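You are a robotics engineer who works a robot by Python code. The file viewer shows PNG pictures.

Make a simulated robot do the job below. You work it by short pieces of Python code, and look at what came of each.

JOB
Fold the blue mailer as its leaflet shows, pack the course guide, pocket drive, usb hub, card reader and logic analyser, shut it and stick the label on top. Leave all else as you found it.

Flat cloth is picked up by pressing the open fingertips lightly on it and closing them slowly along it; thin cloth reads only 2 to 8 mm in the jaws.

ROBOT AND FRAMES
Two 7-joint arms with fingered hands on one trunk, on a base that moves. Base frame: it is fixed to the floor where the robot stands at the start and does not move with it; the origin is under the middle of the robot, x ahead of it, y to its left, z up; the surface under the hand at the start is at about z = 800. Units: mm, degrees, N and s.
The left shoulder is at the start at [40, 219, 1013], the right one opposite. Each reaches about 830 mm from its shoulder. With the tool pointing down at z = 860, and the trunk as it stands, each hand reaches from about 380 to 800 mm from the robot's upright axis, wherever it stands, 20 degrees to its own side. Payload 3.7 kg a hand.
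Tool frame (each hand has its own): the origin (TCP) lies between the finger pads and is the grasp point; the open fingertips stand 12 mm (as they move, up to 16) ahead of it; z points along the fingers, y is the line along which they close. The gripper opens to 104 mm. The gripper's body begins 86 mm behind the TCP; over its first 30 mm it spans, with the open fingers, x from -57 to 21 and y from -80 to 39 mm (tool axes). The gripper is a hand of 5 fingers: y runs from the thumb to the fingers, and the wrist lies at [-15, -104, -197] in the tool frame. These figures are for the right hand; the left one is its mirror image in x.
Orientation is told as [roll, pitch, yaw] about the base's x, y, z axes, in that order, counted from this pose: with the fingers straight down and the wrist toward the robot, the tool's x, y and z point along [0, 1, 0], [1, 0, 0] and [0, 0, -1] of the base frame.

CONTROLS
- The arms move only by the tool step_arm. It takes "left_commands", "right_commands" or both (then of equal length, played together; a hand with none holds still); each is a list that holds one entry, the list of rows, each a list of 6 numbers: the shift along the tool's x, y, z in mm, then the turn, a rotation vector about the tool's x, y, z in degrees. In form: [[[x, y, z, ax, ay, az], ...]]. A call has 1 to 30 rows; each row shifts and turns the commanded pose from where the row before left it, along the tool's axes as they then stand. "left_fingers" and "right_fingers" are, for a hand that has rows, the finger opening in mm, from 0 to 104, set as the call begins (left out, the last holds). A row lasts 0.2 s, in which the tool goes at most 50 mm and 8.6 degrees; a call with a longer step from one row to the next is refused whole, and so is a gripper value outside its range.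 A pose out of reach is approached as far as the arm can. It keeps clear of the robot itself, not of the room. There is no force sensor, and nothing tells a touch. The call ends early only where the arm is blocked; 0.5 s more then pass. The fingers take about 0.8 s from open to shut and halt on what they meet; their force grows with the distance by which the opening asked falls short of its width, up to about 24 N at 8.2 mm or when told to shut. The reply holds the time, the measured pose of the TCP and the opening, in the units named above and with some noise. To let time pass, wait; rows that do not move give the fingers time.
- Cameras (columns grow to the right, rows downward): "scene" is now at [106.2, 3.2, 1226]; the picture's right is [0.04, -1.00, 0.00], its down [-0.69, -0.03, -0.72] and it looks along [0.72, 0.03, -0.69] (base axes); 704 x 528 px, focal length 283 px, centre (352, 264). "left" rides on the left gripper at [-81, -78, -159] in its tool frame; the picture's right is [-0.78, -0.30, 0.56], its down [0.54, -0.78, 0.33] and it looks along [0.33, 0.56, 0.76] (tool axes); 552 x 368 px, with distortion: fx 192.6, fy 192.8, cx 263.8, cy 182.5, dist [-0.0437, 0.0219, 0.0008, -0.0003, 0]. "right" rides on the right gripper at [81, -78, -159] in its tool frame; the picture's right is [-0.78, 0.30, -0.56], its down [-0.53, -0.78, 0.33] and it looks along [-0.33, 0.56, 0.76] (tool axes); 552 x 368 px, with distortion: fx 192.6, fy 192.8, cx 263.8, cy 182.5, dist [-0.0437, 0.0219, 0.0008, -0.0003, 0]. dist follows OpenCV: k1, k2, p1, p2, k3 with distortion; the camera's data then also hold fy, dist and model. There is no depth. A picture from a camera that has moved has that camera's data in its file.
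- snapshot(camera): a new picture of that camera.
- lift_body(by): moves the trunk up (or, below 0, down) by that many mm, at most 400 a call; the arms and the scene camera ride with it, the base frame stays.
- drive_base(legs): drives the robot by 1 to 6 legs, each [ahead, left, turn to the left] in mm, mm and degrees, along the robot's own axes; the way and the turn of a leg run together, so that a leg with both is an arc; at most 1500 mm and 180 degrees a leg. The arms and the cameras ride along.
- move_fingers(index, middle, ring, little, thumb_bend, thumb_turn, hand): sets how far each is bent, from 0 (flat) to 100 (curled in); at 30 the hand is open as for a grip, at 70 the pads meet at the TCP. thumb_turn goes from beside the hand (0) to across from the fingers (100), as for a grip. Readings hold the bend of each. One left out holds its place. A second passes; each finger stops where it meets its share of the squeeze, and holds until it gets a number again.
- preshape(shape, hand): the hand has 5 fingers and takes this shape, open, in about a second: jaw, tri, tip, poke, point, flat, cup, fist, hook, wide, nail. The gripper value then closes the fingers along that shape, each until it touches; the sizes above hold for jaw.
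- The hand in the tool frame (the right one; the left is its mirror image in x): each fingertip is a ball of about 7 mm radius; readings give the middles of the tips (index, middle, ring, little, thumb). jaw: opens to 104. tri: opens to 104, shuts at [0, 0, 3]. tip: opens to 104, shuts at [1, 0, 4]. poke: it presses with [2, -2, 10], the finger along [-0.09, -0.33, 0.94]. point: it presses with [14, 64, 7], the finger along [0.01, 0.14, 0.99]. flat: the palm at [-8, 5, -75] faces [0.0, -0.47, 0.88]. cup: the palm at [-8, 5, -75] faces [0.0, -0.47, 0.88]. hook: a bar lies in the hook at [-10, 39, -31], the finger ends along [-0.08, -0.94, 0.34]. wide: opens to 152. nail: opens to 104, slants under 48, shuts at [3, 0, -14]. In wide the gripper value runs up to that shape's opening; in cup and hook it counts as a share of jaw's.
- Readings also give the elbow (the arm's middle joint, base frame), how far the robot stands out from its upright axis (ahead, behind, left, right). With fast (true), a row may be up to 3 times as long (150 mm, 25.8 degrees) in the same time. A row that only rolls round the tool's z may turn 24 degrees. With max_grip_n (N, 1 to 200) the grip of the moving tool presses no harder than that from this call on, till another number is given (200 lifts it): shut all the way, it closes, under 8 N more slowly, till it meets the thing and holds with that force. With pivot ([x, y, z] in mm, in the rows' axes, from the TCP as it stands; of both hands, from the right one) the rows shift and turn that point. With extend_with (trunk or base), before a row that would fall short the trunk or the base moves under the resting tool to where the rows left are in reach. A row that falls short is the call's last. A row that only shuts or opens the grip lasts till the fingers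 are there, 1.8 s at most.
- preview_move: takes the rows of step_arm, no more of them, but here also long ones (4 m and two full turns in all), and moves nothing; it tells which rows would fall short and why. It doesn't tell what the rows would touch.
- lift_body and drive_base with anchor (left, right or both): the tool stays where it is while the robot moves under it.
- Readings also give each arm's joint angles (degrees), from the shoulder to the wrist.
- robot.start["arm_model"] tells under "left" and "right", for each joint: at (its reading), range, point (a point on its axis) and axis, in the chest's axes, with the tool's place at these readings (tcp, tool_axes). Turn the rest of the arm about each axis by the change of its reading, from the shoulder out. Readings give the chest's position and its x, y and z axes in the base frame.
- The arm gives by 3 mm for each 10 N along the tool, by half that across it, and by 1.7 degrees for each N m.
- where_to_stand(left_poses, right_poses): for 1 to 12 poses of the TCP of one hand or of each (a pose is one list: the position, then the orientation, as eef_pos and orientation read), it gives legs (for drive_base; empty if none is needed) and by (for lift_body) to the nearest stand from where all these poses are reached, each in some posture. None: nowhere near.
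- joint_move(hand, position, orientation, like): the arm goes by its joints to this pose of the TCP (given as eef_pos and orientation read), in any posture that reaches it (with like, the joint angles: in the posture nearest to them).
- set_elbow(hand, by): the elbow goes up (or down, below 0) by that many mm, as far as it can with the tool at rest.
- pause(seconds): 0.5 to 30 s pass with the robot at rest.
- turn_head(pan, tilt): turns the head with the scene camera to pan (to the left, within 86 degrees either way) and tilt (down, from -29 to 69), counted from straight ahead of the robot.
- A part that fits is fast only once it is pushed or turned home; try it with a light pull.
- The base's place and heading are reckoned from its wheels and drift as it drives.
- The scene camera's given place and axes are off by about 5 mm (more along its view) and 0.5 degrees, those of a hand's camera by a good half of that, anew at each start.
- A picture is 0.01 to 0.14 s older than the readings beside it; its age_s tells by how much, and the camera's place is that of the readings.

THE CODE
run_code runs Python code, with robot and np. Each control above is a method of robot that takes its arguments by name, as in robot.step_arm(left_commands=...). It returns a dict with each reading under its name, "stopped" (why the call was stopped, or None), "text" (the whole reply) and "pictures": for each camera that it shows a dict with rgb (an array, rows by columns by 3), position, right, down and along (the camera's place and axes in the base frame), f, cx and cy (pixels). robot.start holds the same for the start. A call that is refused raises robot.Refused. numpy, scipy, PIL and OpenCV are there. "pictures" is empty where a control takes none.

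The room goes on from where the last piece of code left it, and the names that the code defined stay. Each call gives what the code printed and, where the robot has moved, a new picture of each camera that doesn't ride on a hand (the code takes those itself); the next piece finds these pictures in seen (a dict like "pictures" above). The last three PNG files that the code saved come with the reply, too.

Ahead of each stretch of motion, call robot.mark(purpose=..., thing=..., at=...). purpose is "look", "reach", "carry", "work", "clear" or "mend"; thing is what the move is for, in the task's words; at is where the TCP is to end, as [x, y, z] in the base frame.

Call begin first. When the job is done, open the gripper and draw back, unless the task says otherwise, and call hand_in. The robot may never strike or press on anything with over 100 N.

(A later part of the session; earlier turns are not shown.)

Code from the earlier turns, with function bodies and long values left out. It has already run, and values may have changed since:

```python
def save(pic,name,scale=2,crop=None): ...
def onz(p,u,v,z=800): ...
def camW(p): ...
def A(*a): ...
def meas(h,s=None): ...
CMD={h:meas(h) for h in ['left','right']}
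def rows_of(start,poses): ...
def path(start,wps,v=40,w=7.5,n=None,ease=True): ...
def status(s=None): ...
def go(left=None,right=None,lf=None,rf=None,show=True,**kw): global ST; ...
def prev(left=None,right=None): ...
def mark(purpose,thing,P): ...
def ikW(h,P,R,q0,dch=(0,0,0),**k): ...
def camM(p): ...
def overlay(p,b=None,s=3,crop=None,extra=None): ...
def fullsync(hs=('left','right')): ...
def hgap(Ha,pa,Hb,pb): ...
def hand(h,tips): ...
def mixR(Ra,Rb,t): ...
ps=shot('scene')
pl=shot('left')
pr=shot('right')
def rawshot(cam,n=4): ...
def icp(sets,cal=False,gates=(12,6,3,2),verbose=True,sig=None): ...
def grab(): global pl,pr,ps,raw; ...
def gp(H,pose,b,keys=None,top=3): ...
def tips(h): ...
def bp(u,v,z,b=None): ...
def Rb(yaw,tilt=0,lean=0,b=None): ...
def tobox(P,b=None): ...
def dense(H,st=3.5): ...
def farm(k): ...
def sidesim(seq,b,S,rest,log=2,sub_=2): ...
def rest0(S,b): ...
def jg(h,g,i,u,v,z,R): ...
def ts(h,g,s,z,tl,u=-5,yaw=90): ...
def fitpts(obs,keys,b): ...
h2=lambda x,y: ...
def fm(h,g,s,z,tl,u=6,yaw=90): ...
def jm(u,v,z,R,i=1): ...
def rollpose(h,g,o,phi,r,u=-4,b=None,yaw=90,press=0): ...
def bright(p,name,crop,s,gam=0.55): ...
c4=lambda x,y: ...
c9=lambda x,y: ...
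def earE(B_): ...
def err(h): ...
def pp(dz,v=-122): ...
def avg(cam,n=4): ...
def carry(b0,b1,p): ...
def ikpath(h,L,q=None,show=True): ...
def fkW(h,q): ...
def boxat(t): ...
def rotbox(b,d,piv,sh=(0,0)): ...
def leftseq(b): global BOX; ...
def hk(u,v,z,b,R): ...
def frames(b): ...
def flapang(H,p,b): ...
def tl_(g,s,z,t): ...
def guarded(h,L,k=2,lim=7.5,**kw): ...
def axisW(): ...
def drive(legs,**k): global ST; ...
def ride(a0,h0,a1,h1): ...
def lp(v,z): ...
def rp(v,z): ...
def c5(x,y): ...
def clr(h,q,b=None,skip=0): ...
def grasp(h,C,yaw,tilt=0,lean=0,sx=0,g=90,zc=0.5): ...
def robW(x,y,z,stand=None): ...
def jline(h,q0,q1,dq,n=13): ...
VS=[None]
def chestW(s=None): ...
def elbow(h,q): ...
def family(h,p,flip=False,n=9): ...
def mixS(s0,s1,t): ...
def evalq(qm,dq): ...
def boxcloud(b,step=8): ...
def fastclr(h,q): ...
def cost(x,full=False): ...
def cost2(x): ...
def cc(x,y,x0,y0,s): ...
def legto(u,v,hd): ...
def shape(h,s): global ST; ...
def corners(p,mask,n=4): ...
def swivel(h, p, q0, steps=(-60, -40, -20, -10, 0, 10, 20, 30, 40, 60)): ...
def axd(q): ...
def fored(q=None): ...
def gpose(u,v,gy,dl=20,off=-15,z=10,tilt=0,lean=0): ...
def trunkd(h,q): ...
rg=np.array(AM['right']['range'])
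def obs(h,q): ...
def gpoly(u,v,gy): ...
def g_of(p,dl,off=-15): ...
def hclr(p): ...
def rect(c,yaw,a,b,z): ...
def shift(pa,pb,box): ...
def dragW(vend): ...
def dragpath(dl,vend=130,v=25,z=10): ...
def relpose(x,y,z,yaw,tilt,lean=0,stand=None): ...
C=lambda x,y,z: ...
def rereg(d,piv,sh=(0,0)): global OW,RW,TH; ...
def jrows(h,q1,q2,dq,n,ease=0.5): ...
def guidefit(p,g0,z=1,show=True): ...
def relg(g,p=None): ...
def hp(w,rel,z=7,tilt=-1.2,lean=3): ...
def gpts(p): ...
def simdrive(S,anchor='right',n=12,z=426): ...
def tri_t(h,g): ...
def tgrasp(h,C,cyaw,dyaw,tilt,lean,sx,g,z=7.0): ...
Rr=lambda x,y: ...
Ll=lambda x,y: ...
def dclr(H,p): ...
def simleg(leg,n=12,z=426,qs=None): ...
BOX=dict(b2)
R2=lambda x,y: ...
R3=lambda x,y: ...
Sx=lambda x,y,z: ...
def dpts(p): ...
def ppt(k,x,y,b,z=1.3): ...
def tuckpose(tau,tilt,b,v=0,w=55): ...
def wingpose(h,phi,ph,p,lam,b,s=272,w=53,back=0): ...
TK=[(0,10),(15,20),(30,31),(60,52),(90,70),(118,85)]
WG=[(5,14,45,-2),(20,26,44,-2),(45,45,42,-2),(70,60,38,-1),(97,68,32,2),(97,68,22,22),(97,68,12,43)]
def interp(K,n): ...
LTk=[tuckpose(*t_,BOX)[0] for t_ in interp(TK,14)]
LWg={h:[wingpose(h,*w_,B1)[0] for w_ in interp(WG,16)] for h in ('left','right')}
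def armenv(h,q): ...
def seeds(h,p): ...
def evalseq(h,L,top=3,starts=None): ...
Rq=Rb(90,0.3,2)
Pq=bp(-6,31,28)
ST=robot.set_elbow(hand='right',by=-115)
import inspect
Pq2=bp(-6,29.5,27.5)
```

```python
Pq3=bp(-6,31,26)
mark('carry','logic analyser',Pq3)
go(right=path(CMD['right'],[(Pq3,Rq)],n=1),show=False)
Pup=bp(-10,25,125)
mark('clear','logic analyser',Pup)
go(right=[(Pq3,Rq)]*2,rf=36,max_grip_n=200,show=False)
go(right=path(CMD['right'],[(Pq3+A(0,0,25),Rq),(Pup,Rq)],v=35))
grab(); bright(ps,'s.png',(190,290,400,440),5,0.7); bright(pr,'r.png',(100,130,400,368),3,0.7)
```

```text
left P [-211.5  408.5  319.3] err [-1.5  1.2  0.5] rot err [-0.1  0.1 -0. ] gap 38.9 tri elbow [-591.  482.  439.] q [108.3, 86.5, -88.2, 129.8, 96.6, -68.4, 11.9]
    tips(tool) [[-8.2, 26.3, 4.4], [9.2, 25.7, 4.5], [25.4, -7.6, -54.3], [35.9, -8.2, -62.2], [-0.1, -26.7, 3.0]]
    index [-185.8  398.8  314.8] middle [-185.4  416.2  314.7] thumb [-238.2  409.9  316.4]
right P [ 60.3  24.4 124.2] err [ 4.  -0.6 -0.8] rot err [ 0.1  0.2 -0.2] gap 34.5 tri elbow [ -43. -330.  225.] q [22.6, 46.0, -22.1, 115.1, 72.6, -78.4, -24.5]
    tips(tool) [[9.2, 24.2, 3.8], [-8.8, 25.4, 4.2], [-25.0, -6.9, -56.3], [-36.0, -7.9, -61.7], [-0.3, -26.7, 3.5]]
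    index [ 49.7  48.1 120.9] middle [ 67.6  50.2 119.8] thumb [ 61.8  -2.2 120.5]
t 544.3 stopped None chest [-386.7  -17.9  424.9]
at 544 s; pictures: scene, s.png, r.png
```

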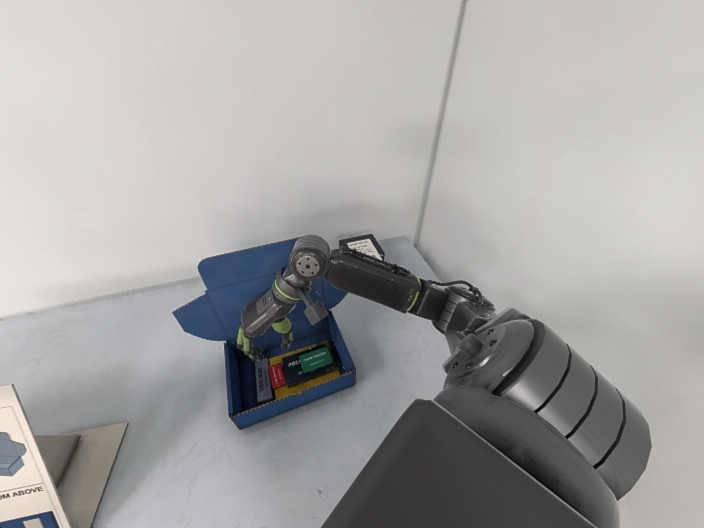

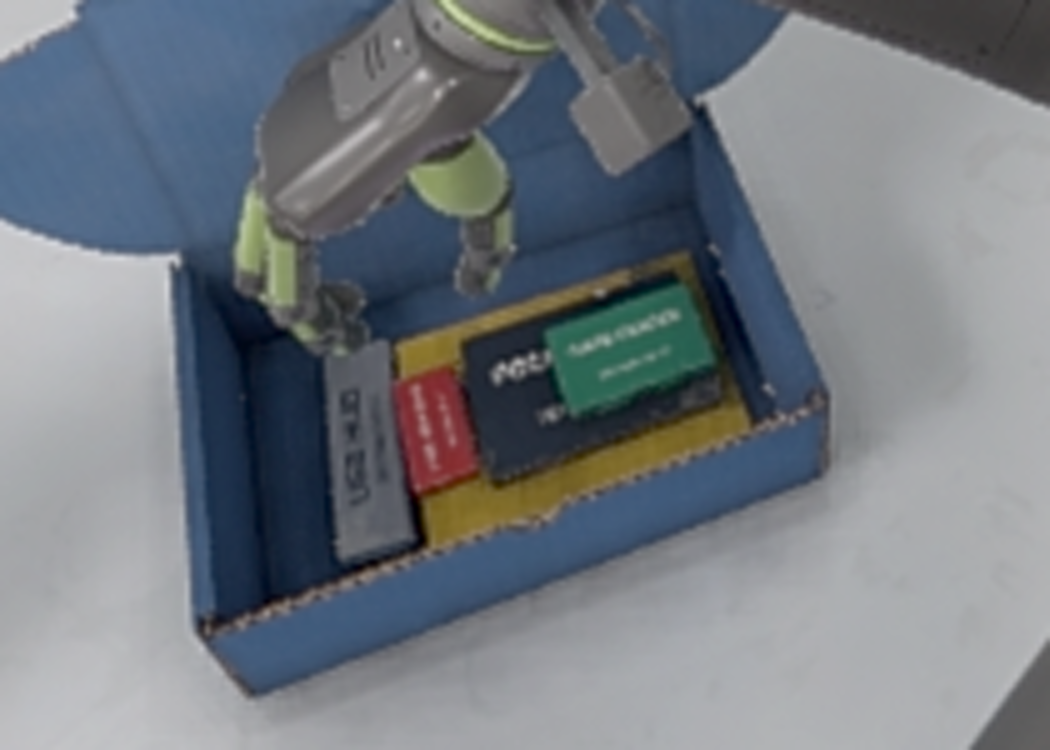

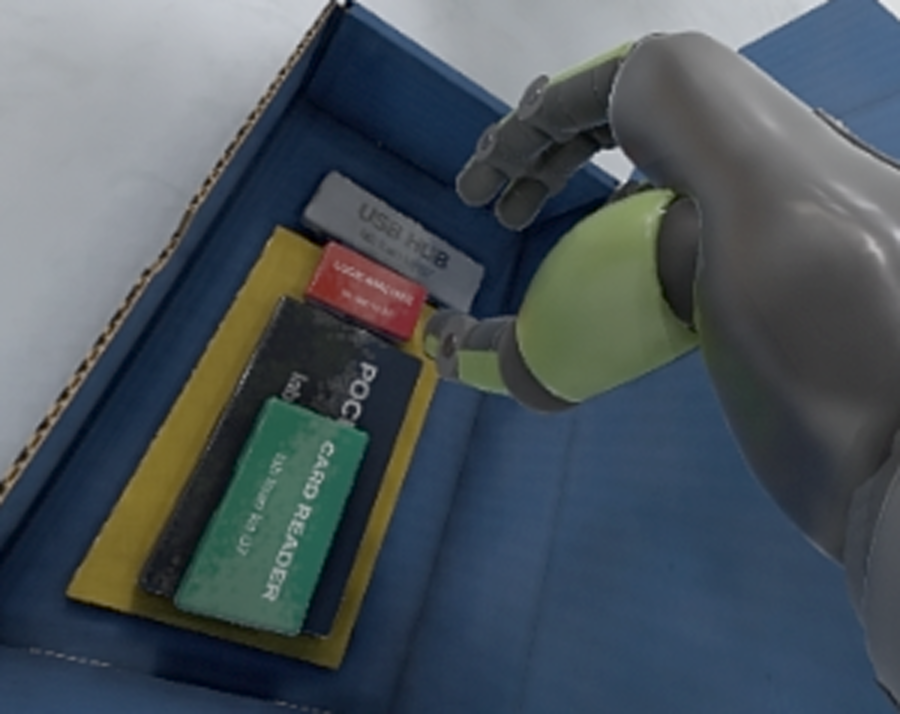

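```python
leg=legto(-500,0,3); print(leg)
q,mn=simleg(leg,8)
print(mn)
b=dict(BOX)
print(TK,WG)
res=evalseq('right',[x[0] for x in LTk],3)
for h in ('left','right'):
    print(h, type(LWg), len(LWg))
print(q, fkW('left',q['left'])[0])
VS[0]=None
print(ST['text'][:1500])
```

```text
[-102.7, 47.9, -27.3]
[-403.  -17.   27.] [ 50.  -0. 127.] (43.9, 'tuck', 'fore6') (160, 'leaflet', 'index') (298, 'wrist')
[-417.  -17.   24.] [ 36. -27. 127.] (47.5, 'iR', 'thumb') (149, 'leaflet', 'ring') (297, 'wrist')
[-431.  -16.   20.] [ 21. -53. 127.] (37.3, 'iR', 'thumb') (139, 'leaflet', 'ring') (296, 'little2')
[-446.  -15.   17.] [  4. -79. 127.] (37.5, 'oR', 'thumb') (129, 'leaflet', 'ring') (295, 'little2')
[-459.  -12.   13.] [ -15. -103.  127.] (39.5, 'F', 'index') (120, 'leaflet', 'ring') (299, 'little2')
[-473.   -9.   10.] [ -35. -126.  127.] (38.7, 'F', 'index') (115, 'leaflet', 'ring') (305, 'little1')
[-487.   -5.    6.] [ -56. -147.  127.] (40.5, 'F', 'ring') (114, 'leaflet', 'ring') (316, 'little1')
[-500.   -0.    3.] [ -79. -168.  127.] (42.4, 'F', 'ring') (118, 'leaflet', 'ring') (331, 'little1')
37.3
[(0, 10), (15, 20), (30, 31), (60, 52), (90, 70), (118, 85)] [(5, 14, 45, -2), (20, 26, 44, -2), (45, 45, 42, -2), (70, 60, 38, -1), (97, 68, 32, 2), (97, 68, 22, 22), (97, 68, 12, 43)]
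Traceback (most recent call last):
  File "code349", line 6, in <module>
    res=evalseq('right',[x[0] for x in LTk],3)
  File "code339", line 17, in evalseq
    for q0 in (starts if starts is not None else seeds(h,L[0])):
                                                 ~~~~~^^^^^^^^
  File "code339", line 12, in seeds
    q,e=ikW(h,p[0],p[1],np.array([max(-q3*.8-15,-10),45,q3,95,*w],float),iters=40)
        ~~~^^^^^^^^^^^^^^^^^^^^^^^^^^^^^^^^^^^^^^^^^^^^^^^^^^^^^^^^^^^^^^^^^^^^^^^
  File "code15", line 5, in ikW
    c,C=chestW(); return ik(h,C.T@(np.array(P,float)-c-dch),C.T@R,q0,**k)
                                                            ~~~^~
ValueError: matmul: Input operand 1 does not have enough dimensions (has 0, gufunc core with signature (n?,k),(k,m?)->(n?,m?) requires 1)
at 544 s; pictures: none, as the robot has not moved
```

```python
print(VS)
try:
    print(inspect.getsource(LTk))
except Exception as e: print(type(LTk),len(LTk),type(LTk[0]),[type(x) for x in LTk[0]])
print(type(LWg),LWg.keys() if isinstance(LWg,dict) else None)
Ltk=[tuckpose(a,t,BOX)[0] for a,t in interp(TK,13)]
res=evalseq('right',Ltk,3)
LW={h:[wingpose(h,*k,BOX)[0] for k in interp(WG,19)] for h in ('left','right')}
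for h in LW: print(h); evalseq(h,LW[h],3)
print(np.round(Ltk[0][0]),np.round(Ltk[-1][0]),[np.round(LW[h][i][0]) for h in LW for i in (0,12,18)])
VS[0]=None
print(rg)
```

```text
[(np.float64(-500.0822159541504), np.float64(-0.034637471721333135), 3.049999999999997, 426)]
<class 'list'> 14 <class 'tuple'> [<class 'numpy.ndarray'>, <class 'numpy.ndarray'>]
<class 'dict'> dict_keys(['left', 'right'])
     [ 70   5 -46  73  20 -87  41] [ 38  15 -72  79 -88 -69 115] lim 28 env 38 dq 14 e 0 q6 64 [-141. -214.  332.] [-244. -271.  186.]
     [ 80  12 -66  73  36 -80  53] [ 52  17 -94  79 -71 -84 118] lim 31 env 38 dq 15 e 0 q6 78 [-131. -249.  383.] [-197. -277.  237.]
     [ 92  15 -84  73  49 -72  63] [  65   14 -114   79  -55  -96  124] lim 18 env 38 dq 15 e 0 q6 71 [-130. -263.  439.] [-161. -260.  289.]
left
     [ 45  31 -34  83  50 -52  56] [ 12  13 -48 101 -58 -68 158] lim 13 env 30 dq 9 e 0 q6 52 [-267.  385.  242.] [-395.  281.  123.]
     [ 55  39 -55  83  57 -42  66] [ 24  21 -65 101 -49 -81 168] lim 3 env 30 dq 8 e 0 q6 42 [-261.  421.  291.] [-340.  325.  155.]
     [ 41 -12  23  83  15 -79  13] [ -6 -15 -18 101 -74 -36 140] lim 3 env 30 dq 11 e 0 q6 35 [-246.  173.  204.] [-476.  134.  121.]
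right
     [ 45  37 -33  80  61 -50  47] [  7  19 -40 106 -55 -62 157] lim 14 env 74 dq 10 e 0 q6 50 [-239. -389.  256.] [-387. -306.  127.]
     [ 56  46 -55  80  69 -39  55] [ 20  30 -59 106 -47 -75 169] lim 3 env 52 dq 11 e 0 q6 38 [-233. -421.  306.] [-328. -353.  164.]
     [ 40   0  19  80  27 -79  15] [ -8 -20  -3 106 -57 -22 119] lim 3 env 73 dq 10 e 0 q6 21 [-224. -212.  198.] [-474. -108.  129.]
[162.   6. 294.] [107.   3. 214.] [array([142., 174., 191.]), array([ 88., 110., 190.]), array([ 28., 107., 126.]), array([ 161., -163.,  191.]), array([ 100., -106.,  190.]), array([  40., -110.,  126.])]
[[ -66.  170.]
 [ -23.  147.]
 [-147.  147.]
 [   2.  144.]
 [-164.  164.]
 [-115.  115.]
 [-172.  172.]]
at 544 s; pictures: none, as the robot has not moved
```

```python
mark('reach','mailer lid flaps',A(-79,-168,127))
ST=robot.turn_head(pan=-5,tilt=33)
a0,h0,a1,h1=drive([leg])
fullsync(); status()
grab()
overlay(ps,BOX,3,(200,130,520,400))
```

```text
axis [-492.2   -3.6] heading 3.95 stopped None
left P [-145.7  300.2  318.3] err [-0.2  0.2 -0.7] rot err [-0.1 -0.1  0. ] gap 38.9 tri elbow [-454.  535.  440.] q [108.3, 86.6, -88.1, 129.9, 96.6, -68.4, 11.9]
    tips(tool) [[-8.2, 26.3, 4.4], [9.2, 25.7, 4.5], [25.4, -7.6, -54.3], [35.9, -8.2, -62.2], [-0.1, -26.7, 3.0]]
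    index [-126.9  280.1  313.9] middle [-118.8  295.5  313.8] thumb [-168.9  313.4  315.3]
right P [ -72.6 -163.8  123.9] err [ 0.4 -0.4 -1.2] rot err [-0.2  0.   0. ] gap 34.5 tri elbow [-322. -433.  223.] q [22.6, 46.0, -22.1, 115.2, 72.6, -78.5, -24.5]
    tips(tool) [[9.2, 24.2, 3.8], [-8.8, 25.4, 4.2], [-25.0, -6.9, -56.3], [-36.0, -7.9, -61.7], [-0.3, -26.7, 3.5]]
    index [ -71.4 -137.9  120.6] middle [ -54.5 -144.   119.6] thumb [ -83.1 -188.4  120.2]
t 547.9 stopped None chest [-493.6   -2.4  425.3]
at 548 s; pictures: scene
```

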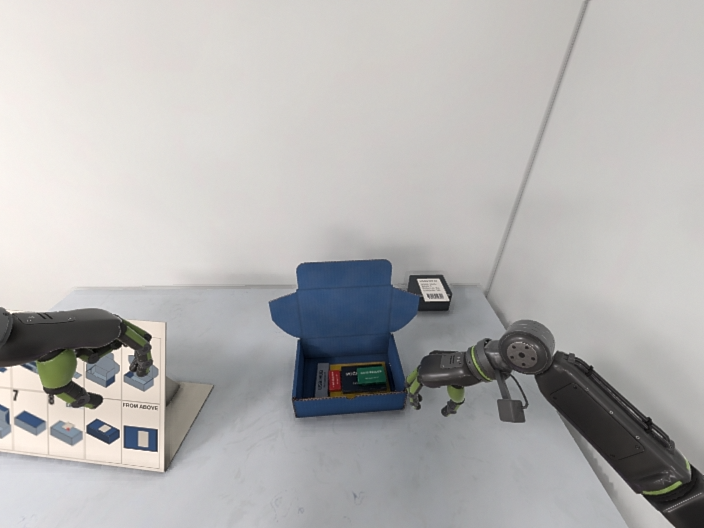

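```python
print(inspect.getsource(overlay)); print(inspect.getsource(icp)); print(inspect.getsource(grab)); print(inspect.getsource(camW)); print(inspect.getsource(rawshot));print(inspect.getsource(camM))
bb=icp([([raw[0]],BOX,['u','v','yaw'])])
print(bb)
im=overlay(ps,BOX,5,(250,240,470,430))
print(type(im))
```

```text
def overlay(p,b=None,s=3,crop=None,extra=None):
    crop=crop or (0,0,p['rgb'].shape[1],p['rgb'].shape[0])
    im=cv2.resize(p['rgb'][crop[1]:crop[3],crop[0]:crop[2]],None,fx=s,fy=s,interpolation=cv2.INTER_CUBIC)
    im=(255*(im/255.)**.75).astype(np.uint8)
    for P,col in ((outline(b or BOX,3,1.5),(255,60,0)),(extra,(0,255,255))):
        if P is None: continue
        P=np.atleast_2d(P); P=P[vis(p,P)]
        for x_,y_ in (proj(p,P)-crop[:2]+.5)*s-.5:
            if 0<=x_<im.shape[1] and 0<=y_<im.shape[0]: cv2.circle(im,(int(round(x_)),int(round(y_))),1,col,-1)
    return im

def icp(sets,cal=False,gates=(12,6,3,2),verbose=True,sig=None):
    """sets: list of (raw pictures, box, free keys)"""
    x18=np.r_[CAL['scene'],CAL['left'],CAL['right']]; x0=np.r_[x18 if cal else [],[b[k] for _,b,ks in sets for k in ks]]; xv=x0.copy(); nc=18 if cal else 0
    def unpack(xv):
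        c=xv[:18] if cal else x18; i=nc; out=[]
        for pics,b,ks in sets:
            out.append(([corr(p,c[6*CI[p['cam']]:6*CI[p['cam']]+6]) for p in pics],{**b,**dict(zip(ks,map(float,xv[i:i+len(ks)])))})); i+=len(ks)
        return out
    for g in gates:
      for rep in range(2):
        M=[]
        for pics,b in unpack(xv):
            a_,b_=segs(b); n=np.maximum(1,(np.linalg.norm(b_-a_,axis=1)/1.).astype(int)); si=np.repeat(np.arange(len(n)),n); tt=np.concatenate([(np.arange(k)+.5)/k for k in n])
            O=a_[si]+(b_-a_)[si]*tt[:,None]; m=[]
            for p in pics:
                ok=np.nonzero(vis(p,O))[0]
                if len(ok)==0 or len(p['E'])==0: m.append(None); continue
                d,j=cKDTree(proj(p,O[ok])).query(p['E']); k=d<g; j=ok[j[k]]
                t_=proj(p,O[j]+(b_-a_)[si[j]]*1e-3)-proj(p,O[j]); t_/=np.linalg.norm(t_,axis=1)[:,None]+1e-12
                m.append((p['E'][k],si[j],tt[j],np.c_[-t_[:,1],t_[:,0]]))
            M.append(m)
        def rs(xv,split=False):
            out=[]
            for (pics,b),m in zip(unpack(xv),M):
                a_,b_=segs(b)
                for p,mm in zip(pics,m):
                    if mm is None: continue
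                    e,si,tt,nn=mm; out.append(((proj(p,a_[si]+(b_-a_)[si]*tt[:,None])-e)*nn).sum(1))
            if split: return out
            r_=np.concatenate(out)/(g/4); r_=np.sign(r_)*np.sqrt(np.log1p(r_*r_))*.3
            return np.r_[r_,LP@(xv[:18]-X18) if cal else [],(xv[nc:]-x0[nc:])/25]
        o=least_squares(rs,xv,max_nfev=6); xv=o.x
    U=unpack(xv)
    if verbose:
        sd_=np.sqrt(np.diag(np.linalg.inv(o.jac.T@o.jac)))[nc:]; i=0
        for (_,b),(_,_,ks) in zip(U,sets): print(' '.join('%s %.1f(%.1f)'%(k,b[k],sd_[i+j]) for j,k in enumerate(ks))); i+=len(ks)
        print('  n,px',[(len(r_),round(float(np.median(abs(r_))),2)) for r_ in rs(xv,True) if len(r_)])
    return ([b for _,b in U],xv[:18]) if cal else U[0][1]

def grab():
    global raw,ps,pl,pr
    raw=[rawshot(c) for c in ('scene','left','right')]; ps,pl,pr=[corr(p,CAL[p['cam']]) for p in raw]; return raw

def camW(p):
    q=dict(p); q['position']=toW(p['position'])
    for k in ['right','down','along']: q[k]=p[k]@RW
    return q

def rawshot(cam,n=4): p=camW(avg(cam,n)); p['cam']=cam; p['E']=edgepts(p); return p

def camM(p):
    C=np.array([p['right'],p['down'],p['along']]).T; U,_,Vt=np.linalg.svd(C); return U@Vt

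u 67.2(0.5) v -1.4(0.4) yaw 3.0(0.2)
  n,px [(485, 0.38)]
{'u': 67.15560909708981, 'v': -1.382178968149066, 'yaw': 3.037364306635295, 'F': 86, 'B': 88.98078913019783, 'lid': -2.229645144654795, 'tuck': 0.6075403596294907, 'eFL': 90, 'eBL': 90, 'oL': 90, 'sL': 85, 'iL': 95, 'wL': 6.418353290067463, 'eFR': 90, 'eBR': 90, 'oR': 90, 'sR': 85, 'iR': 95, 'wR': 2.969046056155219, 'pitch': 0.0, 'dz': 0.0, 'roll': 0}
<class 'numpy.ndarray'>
at 548 s; pictures: none, as the robot has not moved
```

```python
rereg(bb['yaw']-BOX['yaw'],(BOX['u'],BOX['v']),(bb['u']-BOX['u'],bb['v']-BOX['v']))
grab()
b2=icp([([raw[0]],BOX,['u','v','yaw','lid','tuck','wL','wR'])])
from PIL import Image
Image.fromarray(overlay(ps,BOX,5,(250,240,470,430))).save('o.png')
bright(ps,'l.png',(0,310,180,480),6,0.9)
bright(pr,'r.png',(0,0,552,368),2,0.7)
print(axisW())
```

```text
u 65.4(0.6) v 0.5(0.4) yaw 3.6(0.3) lid -2.1(0.7) tuck -2.2(2.5) wL -0.4(2.1) wR 2.0(2.6)
  n,px [(487, 0.27)]
(array([-491.8,   -3. ]), 4.083308096265986)
at 548 s; pictures: o.png, l.png, r.png
```

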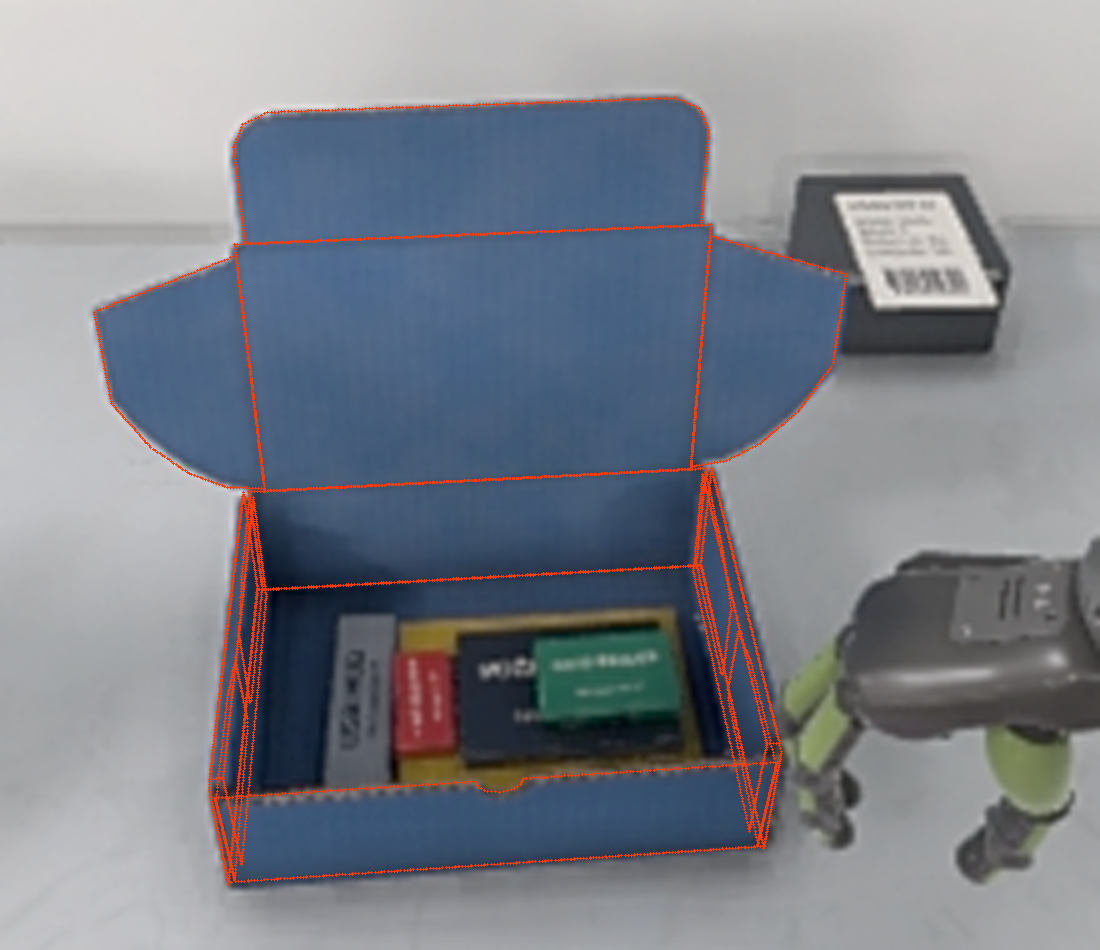

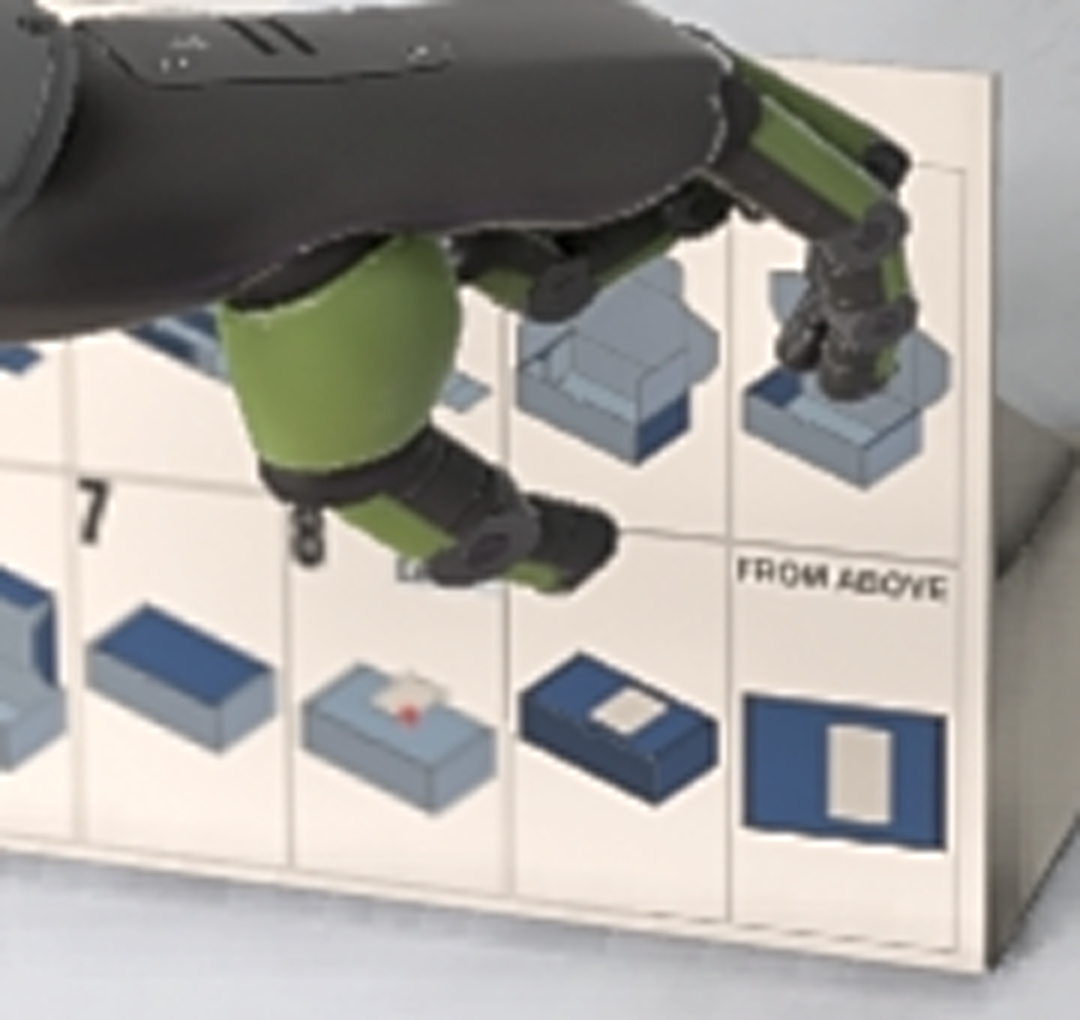

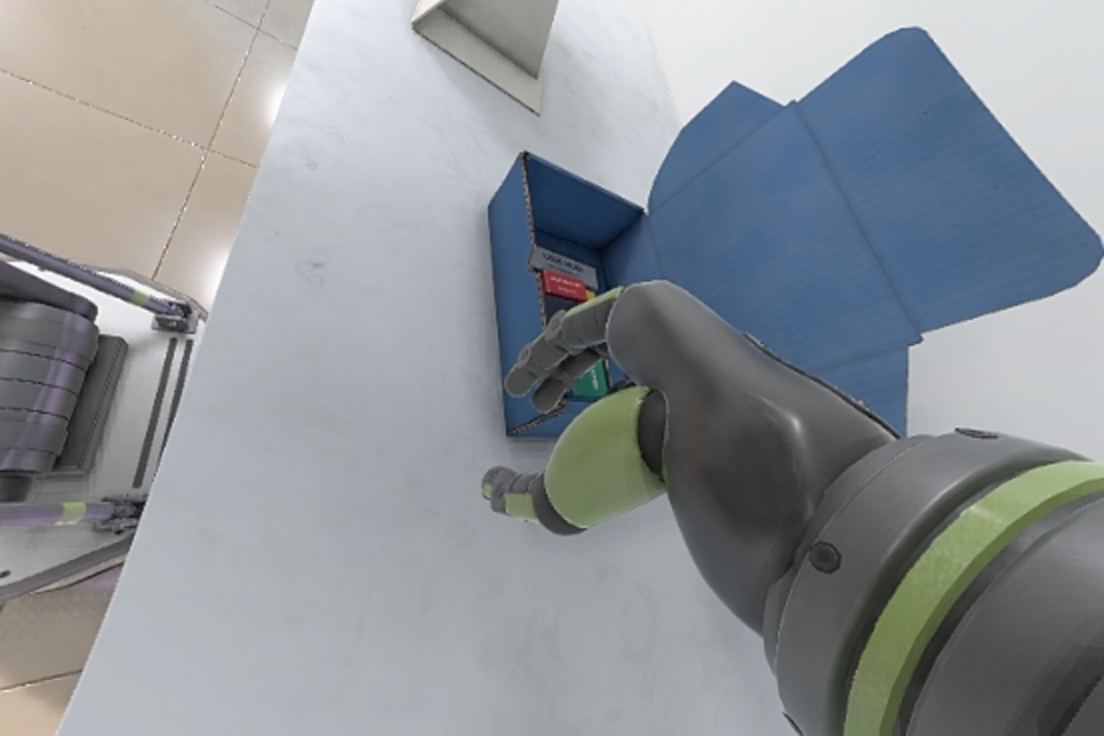

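```python
b2=icp([([raw[0],raw[2]],BOX,['u','v','yaw','lid','tuck','wL','wR'])])
BOX.update(b2); BT=boxcloud(BOX)
Ltk=[tuckpose(a,t,BOX)[0] for a,t in interp(TK,13)]
P0,R0t=Ltk[0]
pre=(P0-R0t@A(0,0,38),R0t)
qR=np.array(ST['right_joint angles']); qL=np.array(ST['left_joint angles'])
qR2,e=ikW('right',*pre,A(70,5,-46,73,20,-87,41)); print(np.round(qR2),e,np.round(pre[0]))
preL=wingpose('left',5,14,45,BOX['lid'],BOX,back=60)[0]
qL2,e=ikW('left',*preL,A(45,31,-34,84,50,-52,56)); print(np.round(qL2),e,np.round(preL[0]))
HR=dense(hand('right',tri_t('right',40))); HL=dense(hand('left',tri_t('left',40)))
for dq in [(0,)*7,(12,0,0,15,0,0,0)]:
  print(dq)
  for q in jline('right',qR,qR2,dq,11):
    p=fkW('right',q); print(np.round(p[0]),clr('right',q),gp(HR,p,BOX,top=1))
for q in jline('left',qL,qL2,(0,)*7,11):
    p=fkW('left',q); print(np.round(p[0]),clr('left',q),gp(HL,p,BOX,top=1))
```

```text
u 64.3(0.5) v 0.5(0.3) yaw 4.0(0.2) lid -1.3(0.3) tuck -5.2(0.8) wL -1.0(0.7) wR 5.9(2.0)
  n,px [(488, 0.45), (773, 0.29)]
[ 73.   6. -44.  78.  22. -93.  41.] 0.023069821743223935 [149.   6. 332.]
[ 46.  37. -31.  89.  55. -58.  56.] 0.038105256617579256 [122. 215. 234.]
(0, 0, 0, 0, 0, 0, 0)
[ -74. -162.  126.] (40.3, 'F', 'ring') [(54.6, 'F', 'middle3', (-208, -132, -37))]
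[ -45. -151.  132.] (42.8, 'F', 'index') [(43.9, 'oR', 'middle3', (-97, -254, 1))]
[ -16. -138.  141.] (52.2, 'iR', 'ring') [(50.0, 'iR', 'middle3', (-66, -151, -1))]
[  11. -123.  153.] (64.8, 'iR', 'ring') [(62.8, 'iR', 'middle3', (-36, -139, -11))]
[  37. -107.  168.] (39.5, 'lid', 'little') [(61.3, 'lid', 'middle1', (284, -81, 73))]
[ 62. -89. 187.] (15.2, 'lid', 'little') [(34.3, 'lid', 'middle1', (304, -70, 46))]
[ 84. -70. 209.] (-6.1, 'lid', 'little') [(11.0, 'tuck', 'middle1', (326, -59, 23))]
[105. -51. 234.] (-11.4, 'tuck', 'l2') [(-7.0, 'tuck', 'middle1', (355, -47, 5))]
[122. -32. 264.] (-9.3, 'tuck', 'i2') [(-8.8, 'tuck', 'middle3', (353, -37, 1))]
[137. -12. 296.] (21.3, 'tuck', 'index') [(-7.4, 'tuck', 'index3', (379, -6, 0))]
[149.   6. 332.] (44.3, 'tuck', 'index') [(20.2, 'tuck', 'index3', (418, 8, -9))]
(12, 0, 0, 15, 0, 0, 0)
[ -74. -162.  126.] (40.3, 'F', 'ring') [(54.6, 'F', 'middle3', (-208, -132, -37))]
[ -39. -132.  181.] (82, 'wallR', 'fore0') [(94.8, 'iR', 'middle3', (-91, -108, -13))]
[ -11. -106.  232.] (102, 'wallR', 'fore0') [(132.4, 'tuck', 'little1', (348, -109, 144))]
[ 11. -83. 277.] (86.9, 'tuck', 'little') [(115.4, 'tuck', 'middle2', (363, -51, 126))]
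[ 31. -62. 316.] (74.5, 'tuck', 'ring') [(99.9, 'tuck', 'middle2', (407, -35, 110))]
[ 49. -44. 347.] (75.6, 'tuck', 'ring') [(93.9, 'tuck', 'middle3', (428, -30, 97))]
[ 68. -27. 369.] (82.4, 'tuck', 'ring') [(89.6, 'tuck', 'middle3', (449, -20, 80))]
[ 88. -13. 379.] (82.4, 'tuck', 'index') [(83.8, 'tuck', 'middle3', (462, -10, 60))]
[109.  -2. 378.] (74.7, 'tuck', 'index') [(71.4, 'tuck', 'middle3', (462, -5, 37))]
[130.   5. 362.] (59.8, 'tuck', 'index') [(49.6, 'tuck', 'index3', (447, 13, 16))]
[149.   6. 332.] (44.3, 'tuck', 'index') [(20.2, 'tuck', 'index3', (418, 8, -9))]
[-147.  302.  320.] (118, 'leaflet', 'ring') [(282.0, 'wL', 'middle2', (401, 295, 246))]
[-113.  299.  327.] (97, 'leaflet', 'ring') [(257.1, 'wL', 'middle2', (411, 292, 212))]
[-79. 290. 332.] (87, 'leaflet', 'ring') [(232.5, 'wL', 'middle2', (419, 284, 179))]
[-46. 278. 335.] (90, 'leaflet', 'ring') [(208.6, 'wL', 'middle2', (425, 273, 147))]
[-15. 263. 335.] (101, 'leaflet', 'ring') [(185.8, 'wL', 'index3', (414, 247, 136))]
[ 14. 248. 332.] (113, 'leaflet', 'little') [(159.8, 'tuck', 'index2', (420, 235, 105))]
[ 41. 235. 325.] (113, 'leaflet', 'thumb') [(133.7, 'tuck', 'index3', (402, 221, 84))]
[ 66. 224. 313.] (99.1, 'tuck', 'index') [(109.8, 'tuck', 'index3', (394, 211, 58))]
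[ 89. 217. 295.] (90, 'leaflet', 'palm2') [(86.9, 'wL', 'middle3', (373, 220, 27))]
[108. 214. 269.] (62, 'leaflet', 'palm2') [(58.4, 'wL', 'middle3', (346, 218, 8))]
[122. 215. 234.] (31, 'leaflet', 'wr0') [(33.0, 'wL', 'index3', (320, 208, -9))]
at 548 s; pictures: none, as the robot has not moved
```

```python
dqR=(8,0,0,10,0,0,0)
preL=wingpose('left',5,14,45,BOX['lid'],BOX,back=52)[0]
qL2,e=ikW('left',*preL,A(45,31,-34,84,50,-52,56))
print(min(gp(HR,fkW('right',q),BOX,top=1)[0] for q in jline('right',qR,qR2,dqR,25)), clr('left',qL2))
def fin(L,tgt):
    # blend the model's end error out so the path ends on tgt
    n=len(L); d=tgt[0]-L[-1][0]; dR=tgt[1]@L[-1][1].T
    return [(p+d*(i+1)/n,mixR(R,dR@R,(i+1)/n)) for i,(p,R) in enumerate(L)]
def rowmax(h,L):
    r=np.array(rows_of(CMD[h],L)); return np.linalg.norm(r[:,:3],axis=1).max().round(1),np.linalg.norm(r[:,3:],axis=1).max().round(1)
n=15
LR=fin(jrows('right',qR,qR2,dqR,n),pre); LL=fin(jrows('left',qL,qL2,(0,)*7,n),preL)
print(rowmax('right',LR),rowmax('left',LL))
print(np.round(ikpath('right',LR,show=False)[-1]),np.round(ikpath('left',LL,show=False)[-1]))
QL=ikpath('left',LL,show=False); print([clr('left',q) for q in QL[-4:]])
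print(prev(LL,LR))
```

```text
(20.2, 'tuck', 'index3', (418, 8, -9)) (29, 'leaflet', 'wr0')
(np.float64(36.5), np.float64(5.8)) (np.float64(28.7), np.float64(6.7))
[ 71.   4. -40.  78.  17. -94.  38.] [ 82.  51. -91.  89.  69. -28.  78.]
[(73.9, 'wL', 'ring'), (58, 'leaflet', 'palm2'), (43, 'leaflet', 'wr0'), (29, 'leaflet', 'wr0')]
every row is in reach
left fingertips at the last pose, as now bent (base frame): [[480.0, 271.0, 1033.0], [474.0, 282.0, 1021.0], [422.0, 315.0, 1051.0], [415.0, 326.0, 1048.0], [429.0, 254.0, 1027.0]]
right fingertips at the last pose, as now bent (base frame): [[528.0, 84.0, 1133.0], [531.0, 66.0, 1133.0], [494.0, 42.0, 1187.0], [494.0, 31.0, 1192.0], [479.0, 65.0, 1124.0]]
{'stopped': None, 'text': 'every row is in reach\nleft fingertips at the last pose, as now bent (base frame): [[480.0, 271.0, 1033.0], [474.0, 282.0, 1021.0], [422.0, 315.0, 1051.0], [415.0, 326.0, 1048.0], [429.0, 254.0, 1027.0]]\nright fingertips at the last pose, as now bent (base frame): [[528.0, 84.0, 1133.0], [531.0, 66.0, 1133.0], [494.0, 42.0, 1187.0], [494.0, 31.0, 1192.0], [479.0, 65.0, 1124.0]]', 'every row is in reach': '', 'left fingertips at the last pose, as now bent (base frame)': [[480.0, 271.0, 1033.0], [474.0, 282.0, 1021.0], [422.0, 315.0, 1051.0], [415.0, 326.0, 1048.0], [429.0, 254.0, 1027.0]], 'right fingertips at the last pose, as now bent (base frame)': [[528.0, 84.0, 1133.0], [531.0, 66.0, 1133.0], [494.0, 42.0, 1187.0], [494.0, 31.0, 1192.0], [479.0, 65.0, 1124.0]], 'pictures': {}}
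at 548 s; pictures: scene
```

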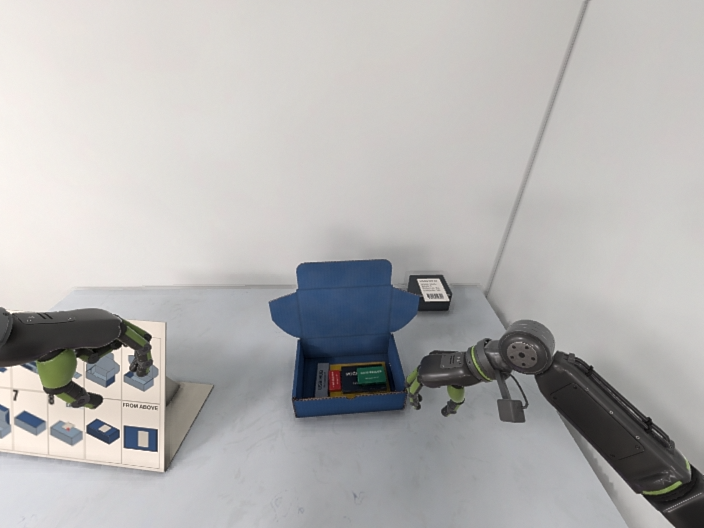

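```python
mark('reach','mailer tuck flap',pre[0])
go(left=LL,right=LR,lf=40,rf=40,max_grip_n=14)
qn=np.array(ST['left_joint angles'])
print('elbow now',elbow('left',qn),'want',elbow('left',qL2))
grab()
b2=icp([(raw,BOX,['u','v','yaw','lid','tuck','wL','wR'])])
Image.fromarray(overlay(pl,b2,2)).save('l.png'); Image.fromarray(overlay(pr,b2,2)).save('r.png')
```

```text
left P [122.9 210.7 228.5] err [-0.8  1.   0.2] rot err [-0.2  0.  -0. ] gap 40.5 tri elbow [-280.  468.  394.] q [81.6, 51.6, -89.9, 90.3, 68.4, -29.1, 78.9]
    tips(tool) [[-8.3, 27.6, 4.9], [8.3, 26.9, 4.0], [25.4, -7.6, -54.3], [35.9, -8.2, -62.2], [0.7, -28.3, 3.0]]
    index [152.  210.3 230.9] middle [147.5 221.8 219.7] thumb [ 96.5 200.4 225.9]
right P [149.1   7.1 331.8] err [ 0.1  0.7 -0.2] rot err [-0.3 -0.   0.2] gap 40.5 tri elbow [-130. -219.  348.] q [73.1, 7.1, -45.3, 79.1, 23.0, -93.2, 41.8]
    tips(tool) [[9.6, 27.2, 4.0], [-9.0, 26.8, 3.8], [-25.0, -6.9, -56.3], [-36.0, -7.9, -61.7], [-1.2, -27.4, 2.7]]
    index [175.8  18.7 332.5] middle [176.8   0.1 332.8] thumb [122.8   3.9 324.4]
t 552.0 stopped None chest [-489.1   -0.8  425.4]
elbow now [-273.27  471.3   393.61] want [-278.32  411.91  254.7 ]
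u 66.3(0.4) v 1.6(0.1) yaw 3.3(0.1) lid -1.3(0.2) tuck -1.3(0.5) wL 2.1(0.5) wR 4.7(0.4)
  n,px [(475, 0.53), (418, 0.43), (604, 0.39)]
at 552 s; pictures: scene, l.png, r.png
```

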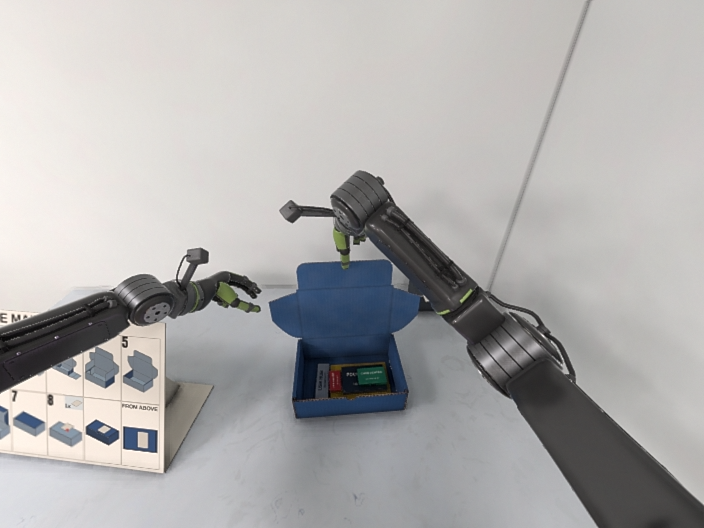

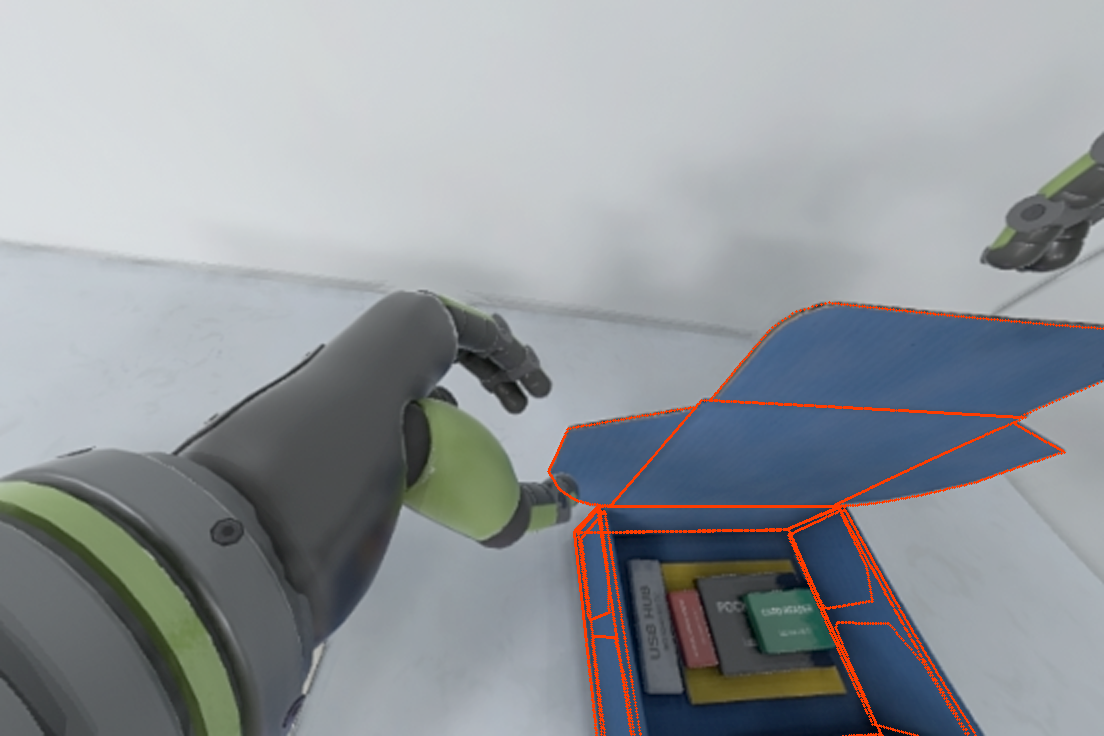

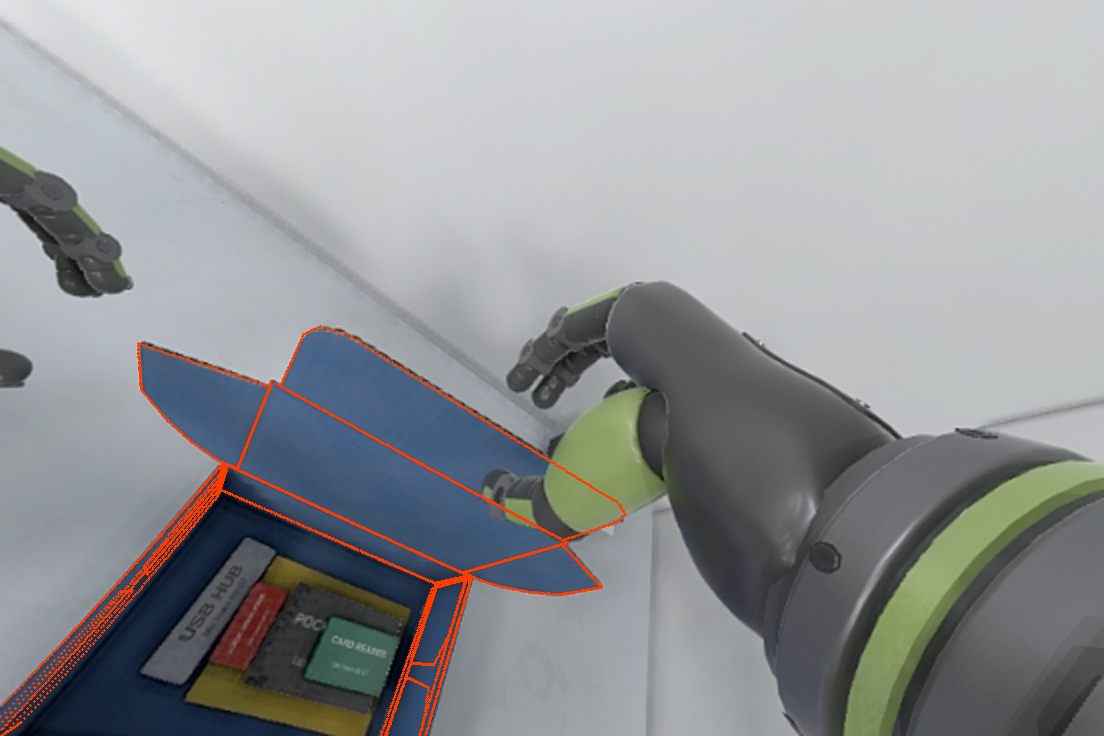

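```python
BOX.update(b2); BT=boxcloud(BOX)
Ltk=[tuckpose(a,t,BOX)[0] for a,t in interp(TK,17)]
print(np.round(Ltk[0][0]),gp(HR,Ltk[0],BOX,top=2))
mark('reach','mailer tuck flap',Ltk[0][0])
go(right=path(CMD['right'],[Ltk[0]],v=16),show=False)
go(right=[Ltk[0]],rf=0,max_grip_n=14)
grab()
b2=icp([(raw,BOX,['u','v','yaw','lid','tuck'])])
bright(pr,'r.png',(100,80,450,330),3,0.7)
```

```text
[158.   7. 295.] [(13.3, 'tuck', 'ring2', (415, -26, 2)), (47.1, 'lid', 'thumb3', (369, 0, 28))]
left P [122.9 210.5 228.6] err [-0.7  0.8  0.3] rot err [-0.3  0.1 -0.1] gap 40.5 tri elbow [-280.  468.  394.] q [81.6, 51.6, -89.9, 90.4, 68.4, -29.1, 78.9]
    tips(tool) [[-8.3, 27.6, 4.9], [8.3, 26.9, 4.0], [25.4, -7.6, -54.3], [35.9, -8.2, -62.2], [0.7, -28.3, 3.0]]
    index [152.1 210.1 230.9] middle [147.6 221.6 219.8] thumb [ 96.5 200.2 226.1]
right P [157.4   6.9 291.6] err [-0.1  0.  -3. ] rot err [-0.5  0.3  0. ] gap 0.0 tri elbow [-134. -220.  326.] q [69.4, 7.2, -46.6, 78.0, 20.4, -89.6, 43.1]
    tips(tool) [[10.5, 3.3, 4.2], [-7.8, 4.0, 3.8], [-24.9, -6.0, -60.4], [-36.1, -6.9, -66.1], [1.4, -9.6, 1.7]]
    index [160.7  17.6 287.9] middle [162.4  -0.7 288.6] thumb [148.1   7.7 288.3]
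t 556.1 stopped None chest [-489.    -0.9  425.4]
u 67.5(0.2) v 1.2(0.1) yaw 3.1(0.0) lid -0.2(0.1) tuck -2.0(0.4)
  n,px [(423, 0.35), (434, 0.4), (657, 0.39)]
at 556 s; pictures: scene, r.png
```

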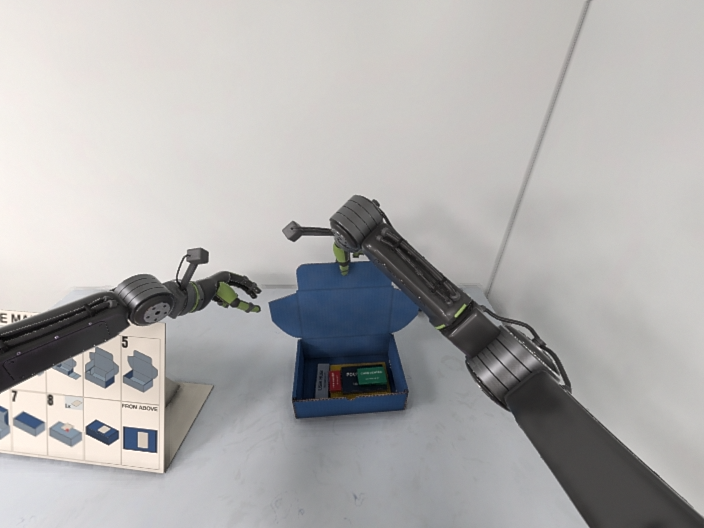

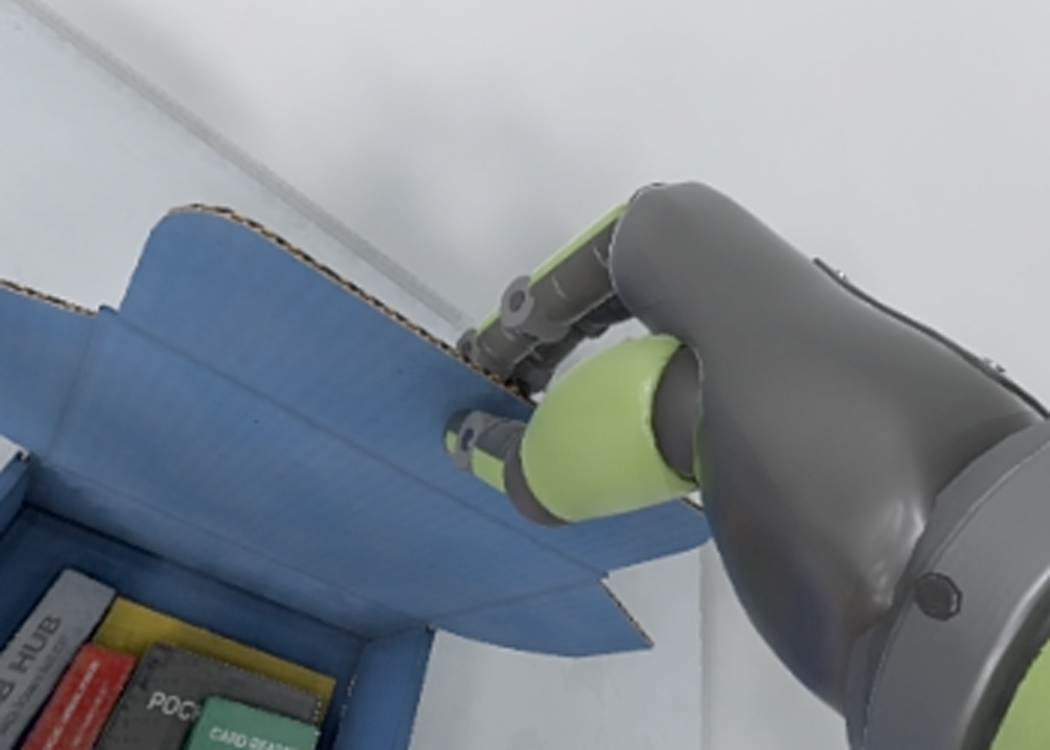

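```python
BOX.update({k:b2[k] for k in ('u','v','yaw')}); BOX['lid']=-1; 
T=tips('right'); c=(T[0]+T[1])/4+T[4]/2
R_,t_=frames(b2)['tuck']; loc=R_.T@(c-t_); print(loc)
def tuckpose2(tau,tilt,b,w):
    bb=dict(b,tuck=tau); R=Rb(0,tilt,0,b); return (ppt('tuck',319.5+w,0,bb)-R@A(0,-3,3),R)
wq=loc[0]-319.5+1.5
KK=interp([(0,10),(15,22),(30,33),(60,53),(90,71),(120,86)],16)
Ltk=[tuckpose2(a,t,BOX,wq) for a,t in KK]
print(np.round(KK[:,0]),np.round(Ltk[0][0],1),CMD['right'][0],rowmax('right',Ltk[1:]))
mark('work','mailer tuck flap',Ltk[-1][0])
go(right=Ltk[1:8])
grab()
b2=icp([(raw,dict(BOX,tuck=KK[7,0]),['u','v','yaw','lid','tuck'])])
Image.fromarray(overlay(pl,b2,2)).save('l.png'); Image.fromarray(overlay(pr,b2,2)).save('r.png')
```

```text
[370.99   2.12   3.3 ]
[  0.   5.  10.  15.  20.  24.  30.  39.  49.  60.  70.  80.  90. 100. 110. 120.] [160.7   6.3 293.1] [157.5    6.85 294.57] (np.float64(10.3), np.float64(7.2))
left P [121.1 210.6 229.1] err [-2.5  0.9  0.8] rot err [-0.3  0.1 -0.1] gap 40.5 tri elbow [-276.  468.  392.] q [81.8, 51.4, -89.9, 90.0, 68.9, -29.2, 78.5]
    tips(tool) [[-8.3, 27.6, 4.9], [8.1, 27.2, 3.6], [25.4, -7.6, -54.3], [35.9, -8.2, -62.2], [0.7, -28.3, 3.0]]
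    index [150.3 210.2 231.5] middle [146.  221.9 220.7] thumb [ 94.7 200.4 226.6]
right P [121.9   4.6 289.4] err [-3.4  0.3  5.9] rot err [ 0.2 -0.1  0.1] gap 0.0 tri elbow [-174. -277.  258.] q [55.2, 17.0, -56.1, 104.1, -8.8, -79.5, 59.7]
    tips(tool) [[9.7, 4.1, 4.3], [-7.8, 4.0, 3.8], [-25.6, -4.0, -65.8], [-36.9, -6.0, -70.3], [1.4, -9.6, 1.7]]
    index [127.3  14.6 288.7] middle [127.9  -2.9 288.9] thumb [115.5   5.7 282. ]
t 558.0 stopped None chest [-491.4   -2.1  424.2]
u 67.1(0.2) v 1.2(0.2) yaw 2.9(0.1) lid 5.5(0.2) tuck 11.0(0.5)
  n,px [(334, 0.36), (337, 0.6), (576, 0.46)]
at 558 s; pictures: scene, l.png, r.png
```

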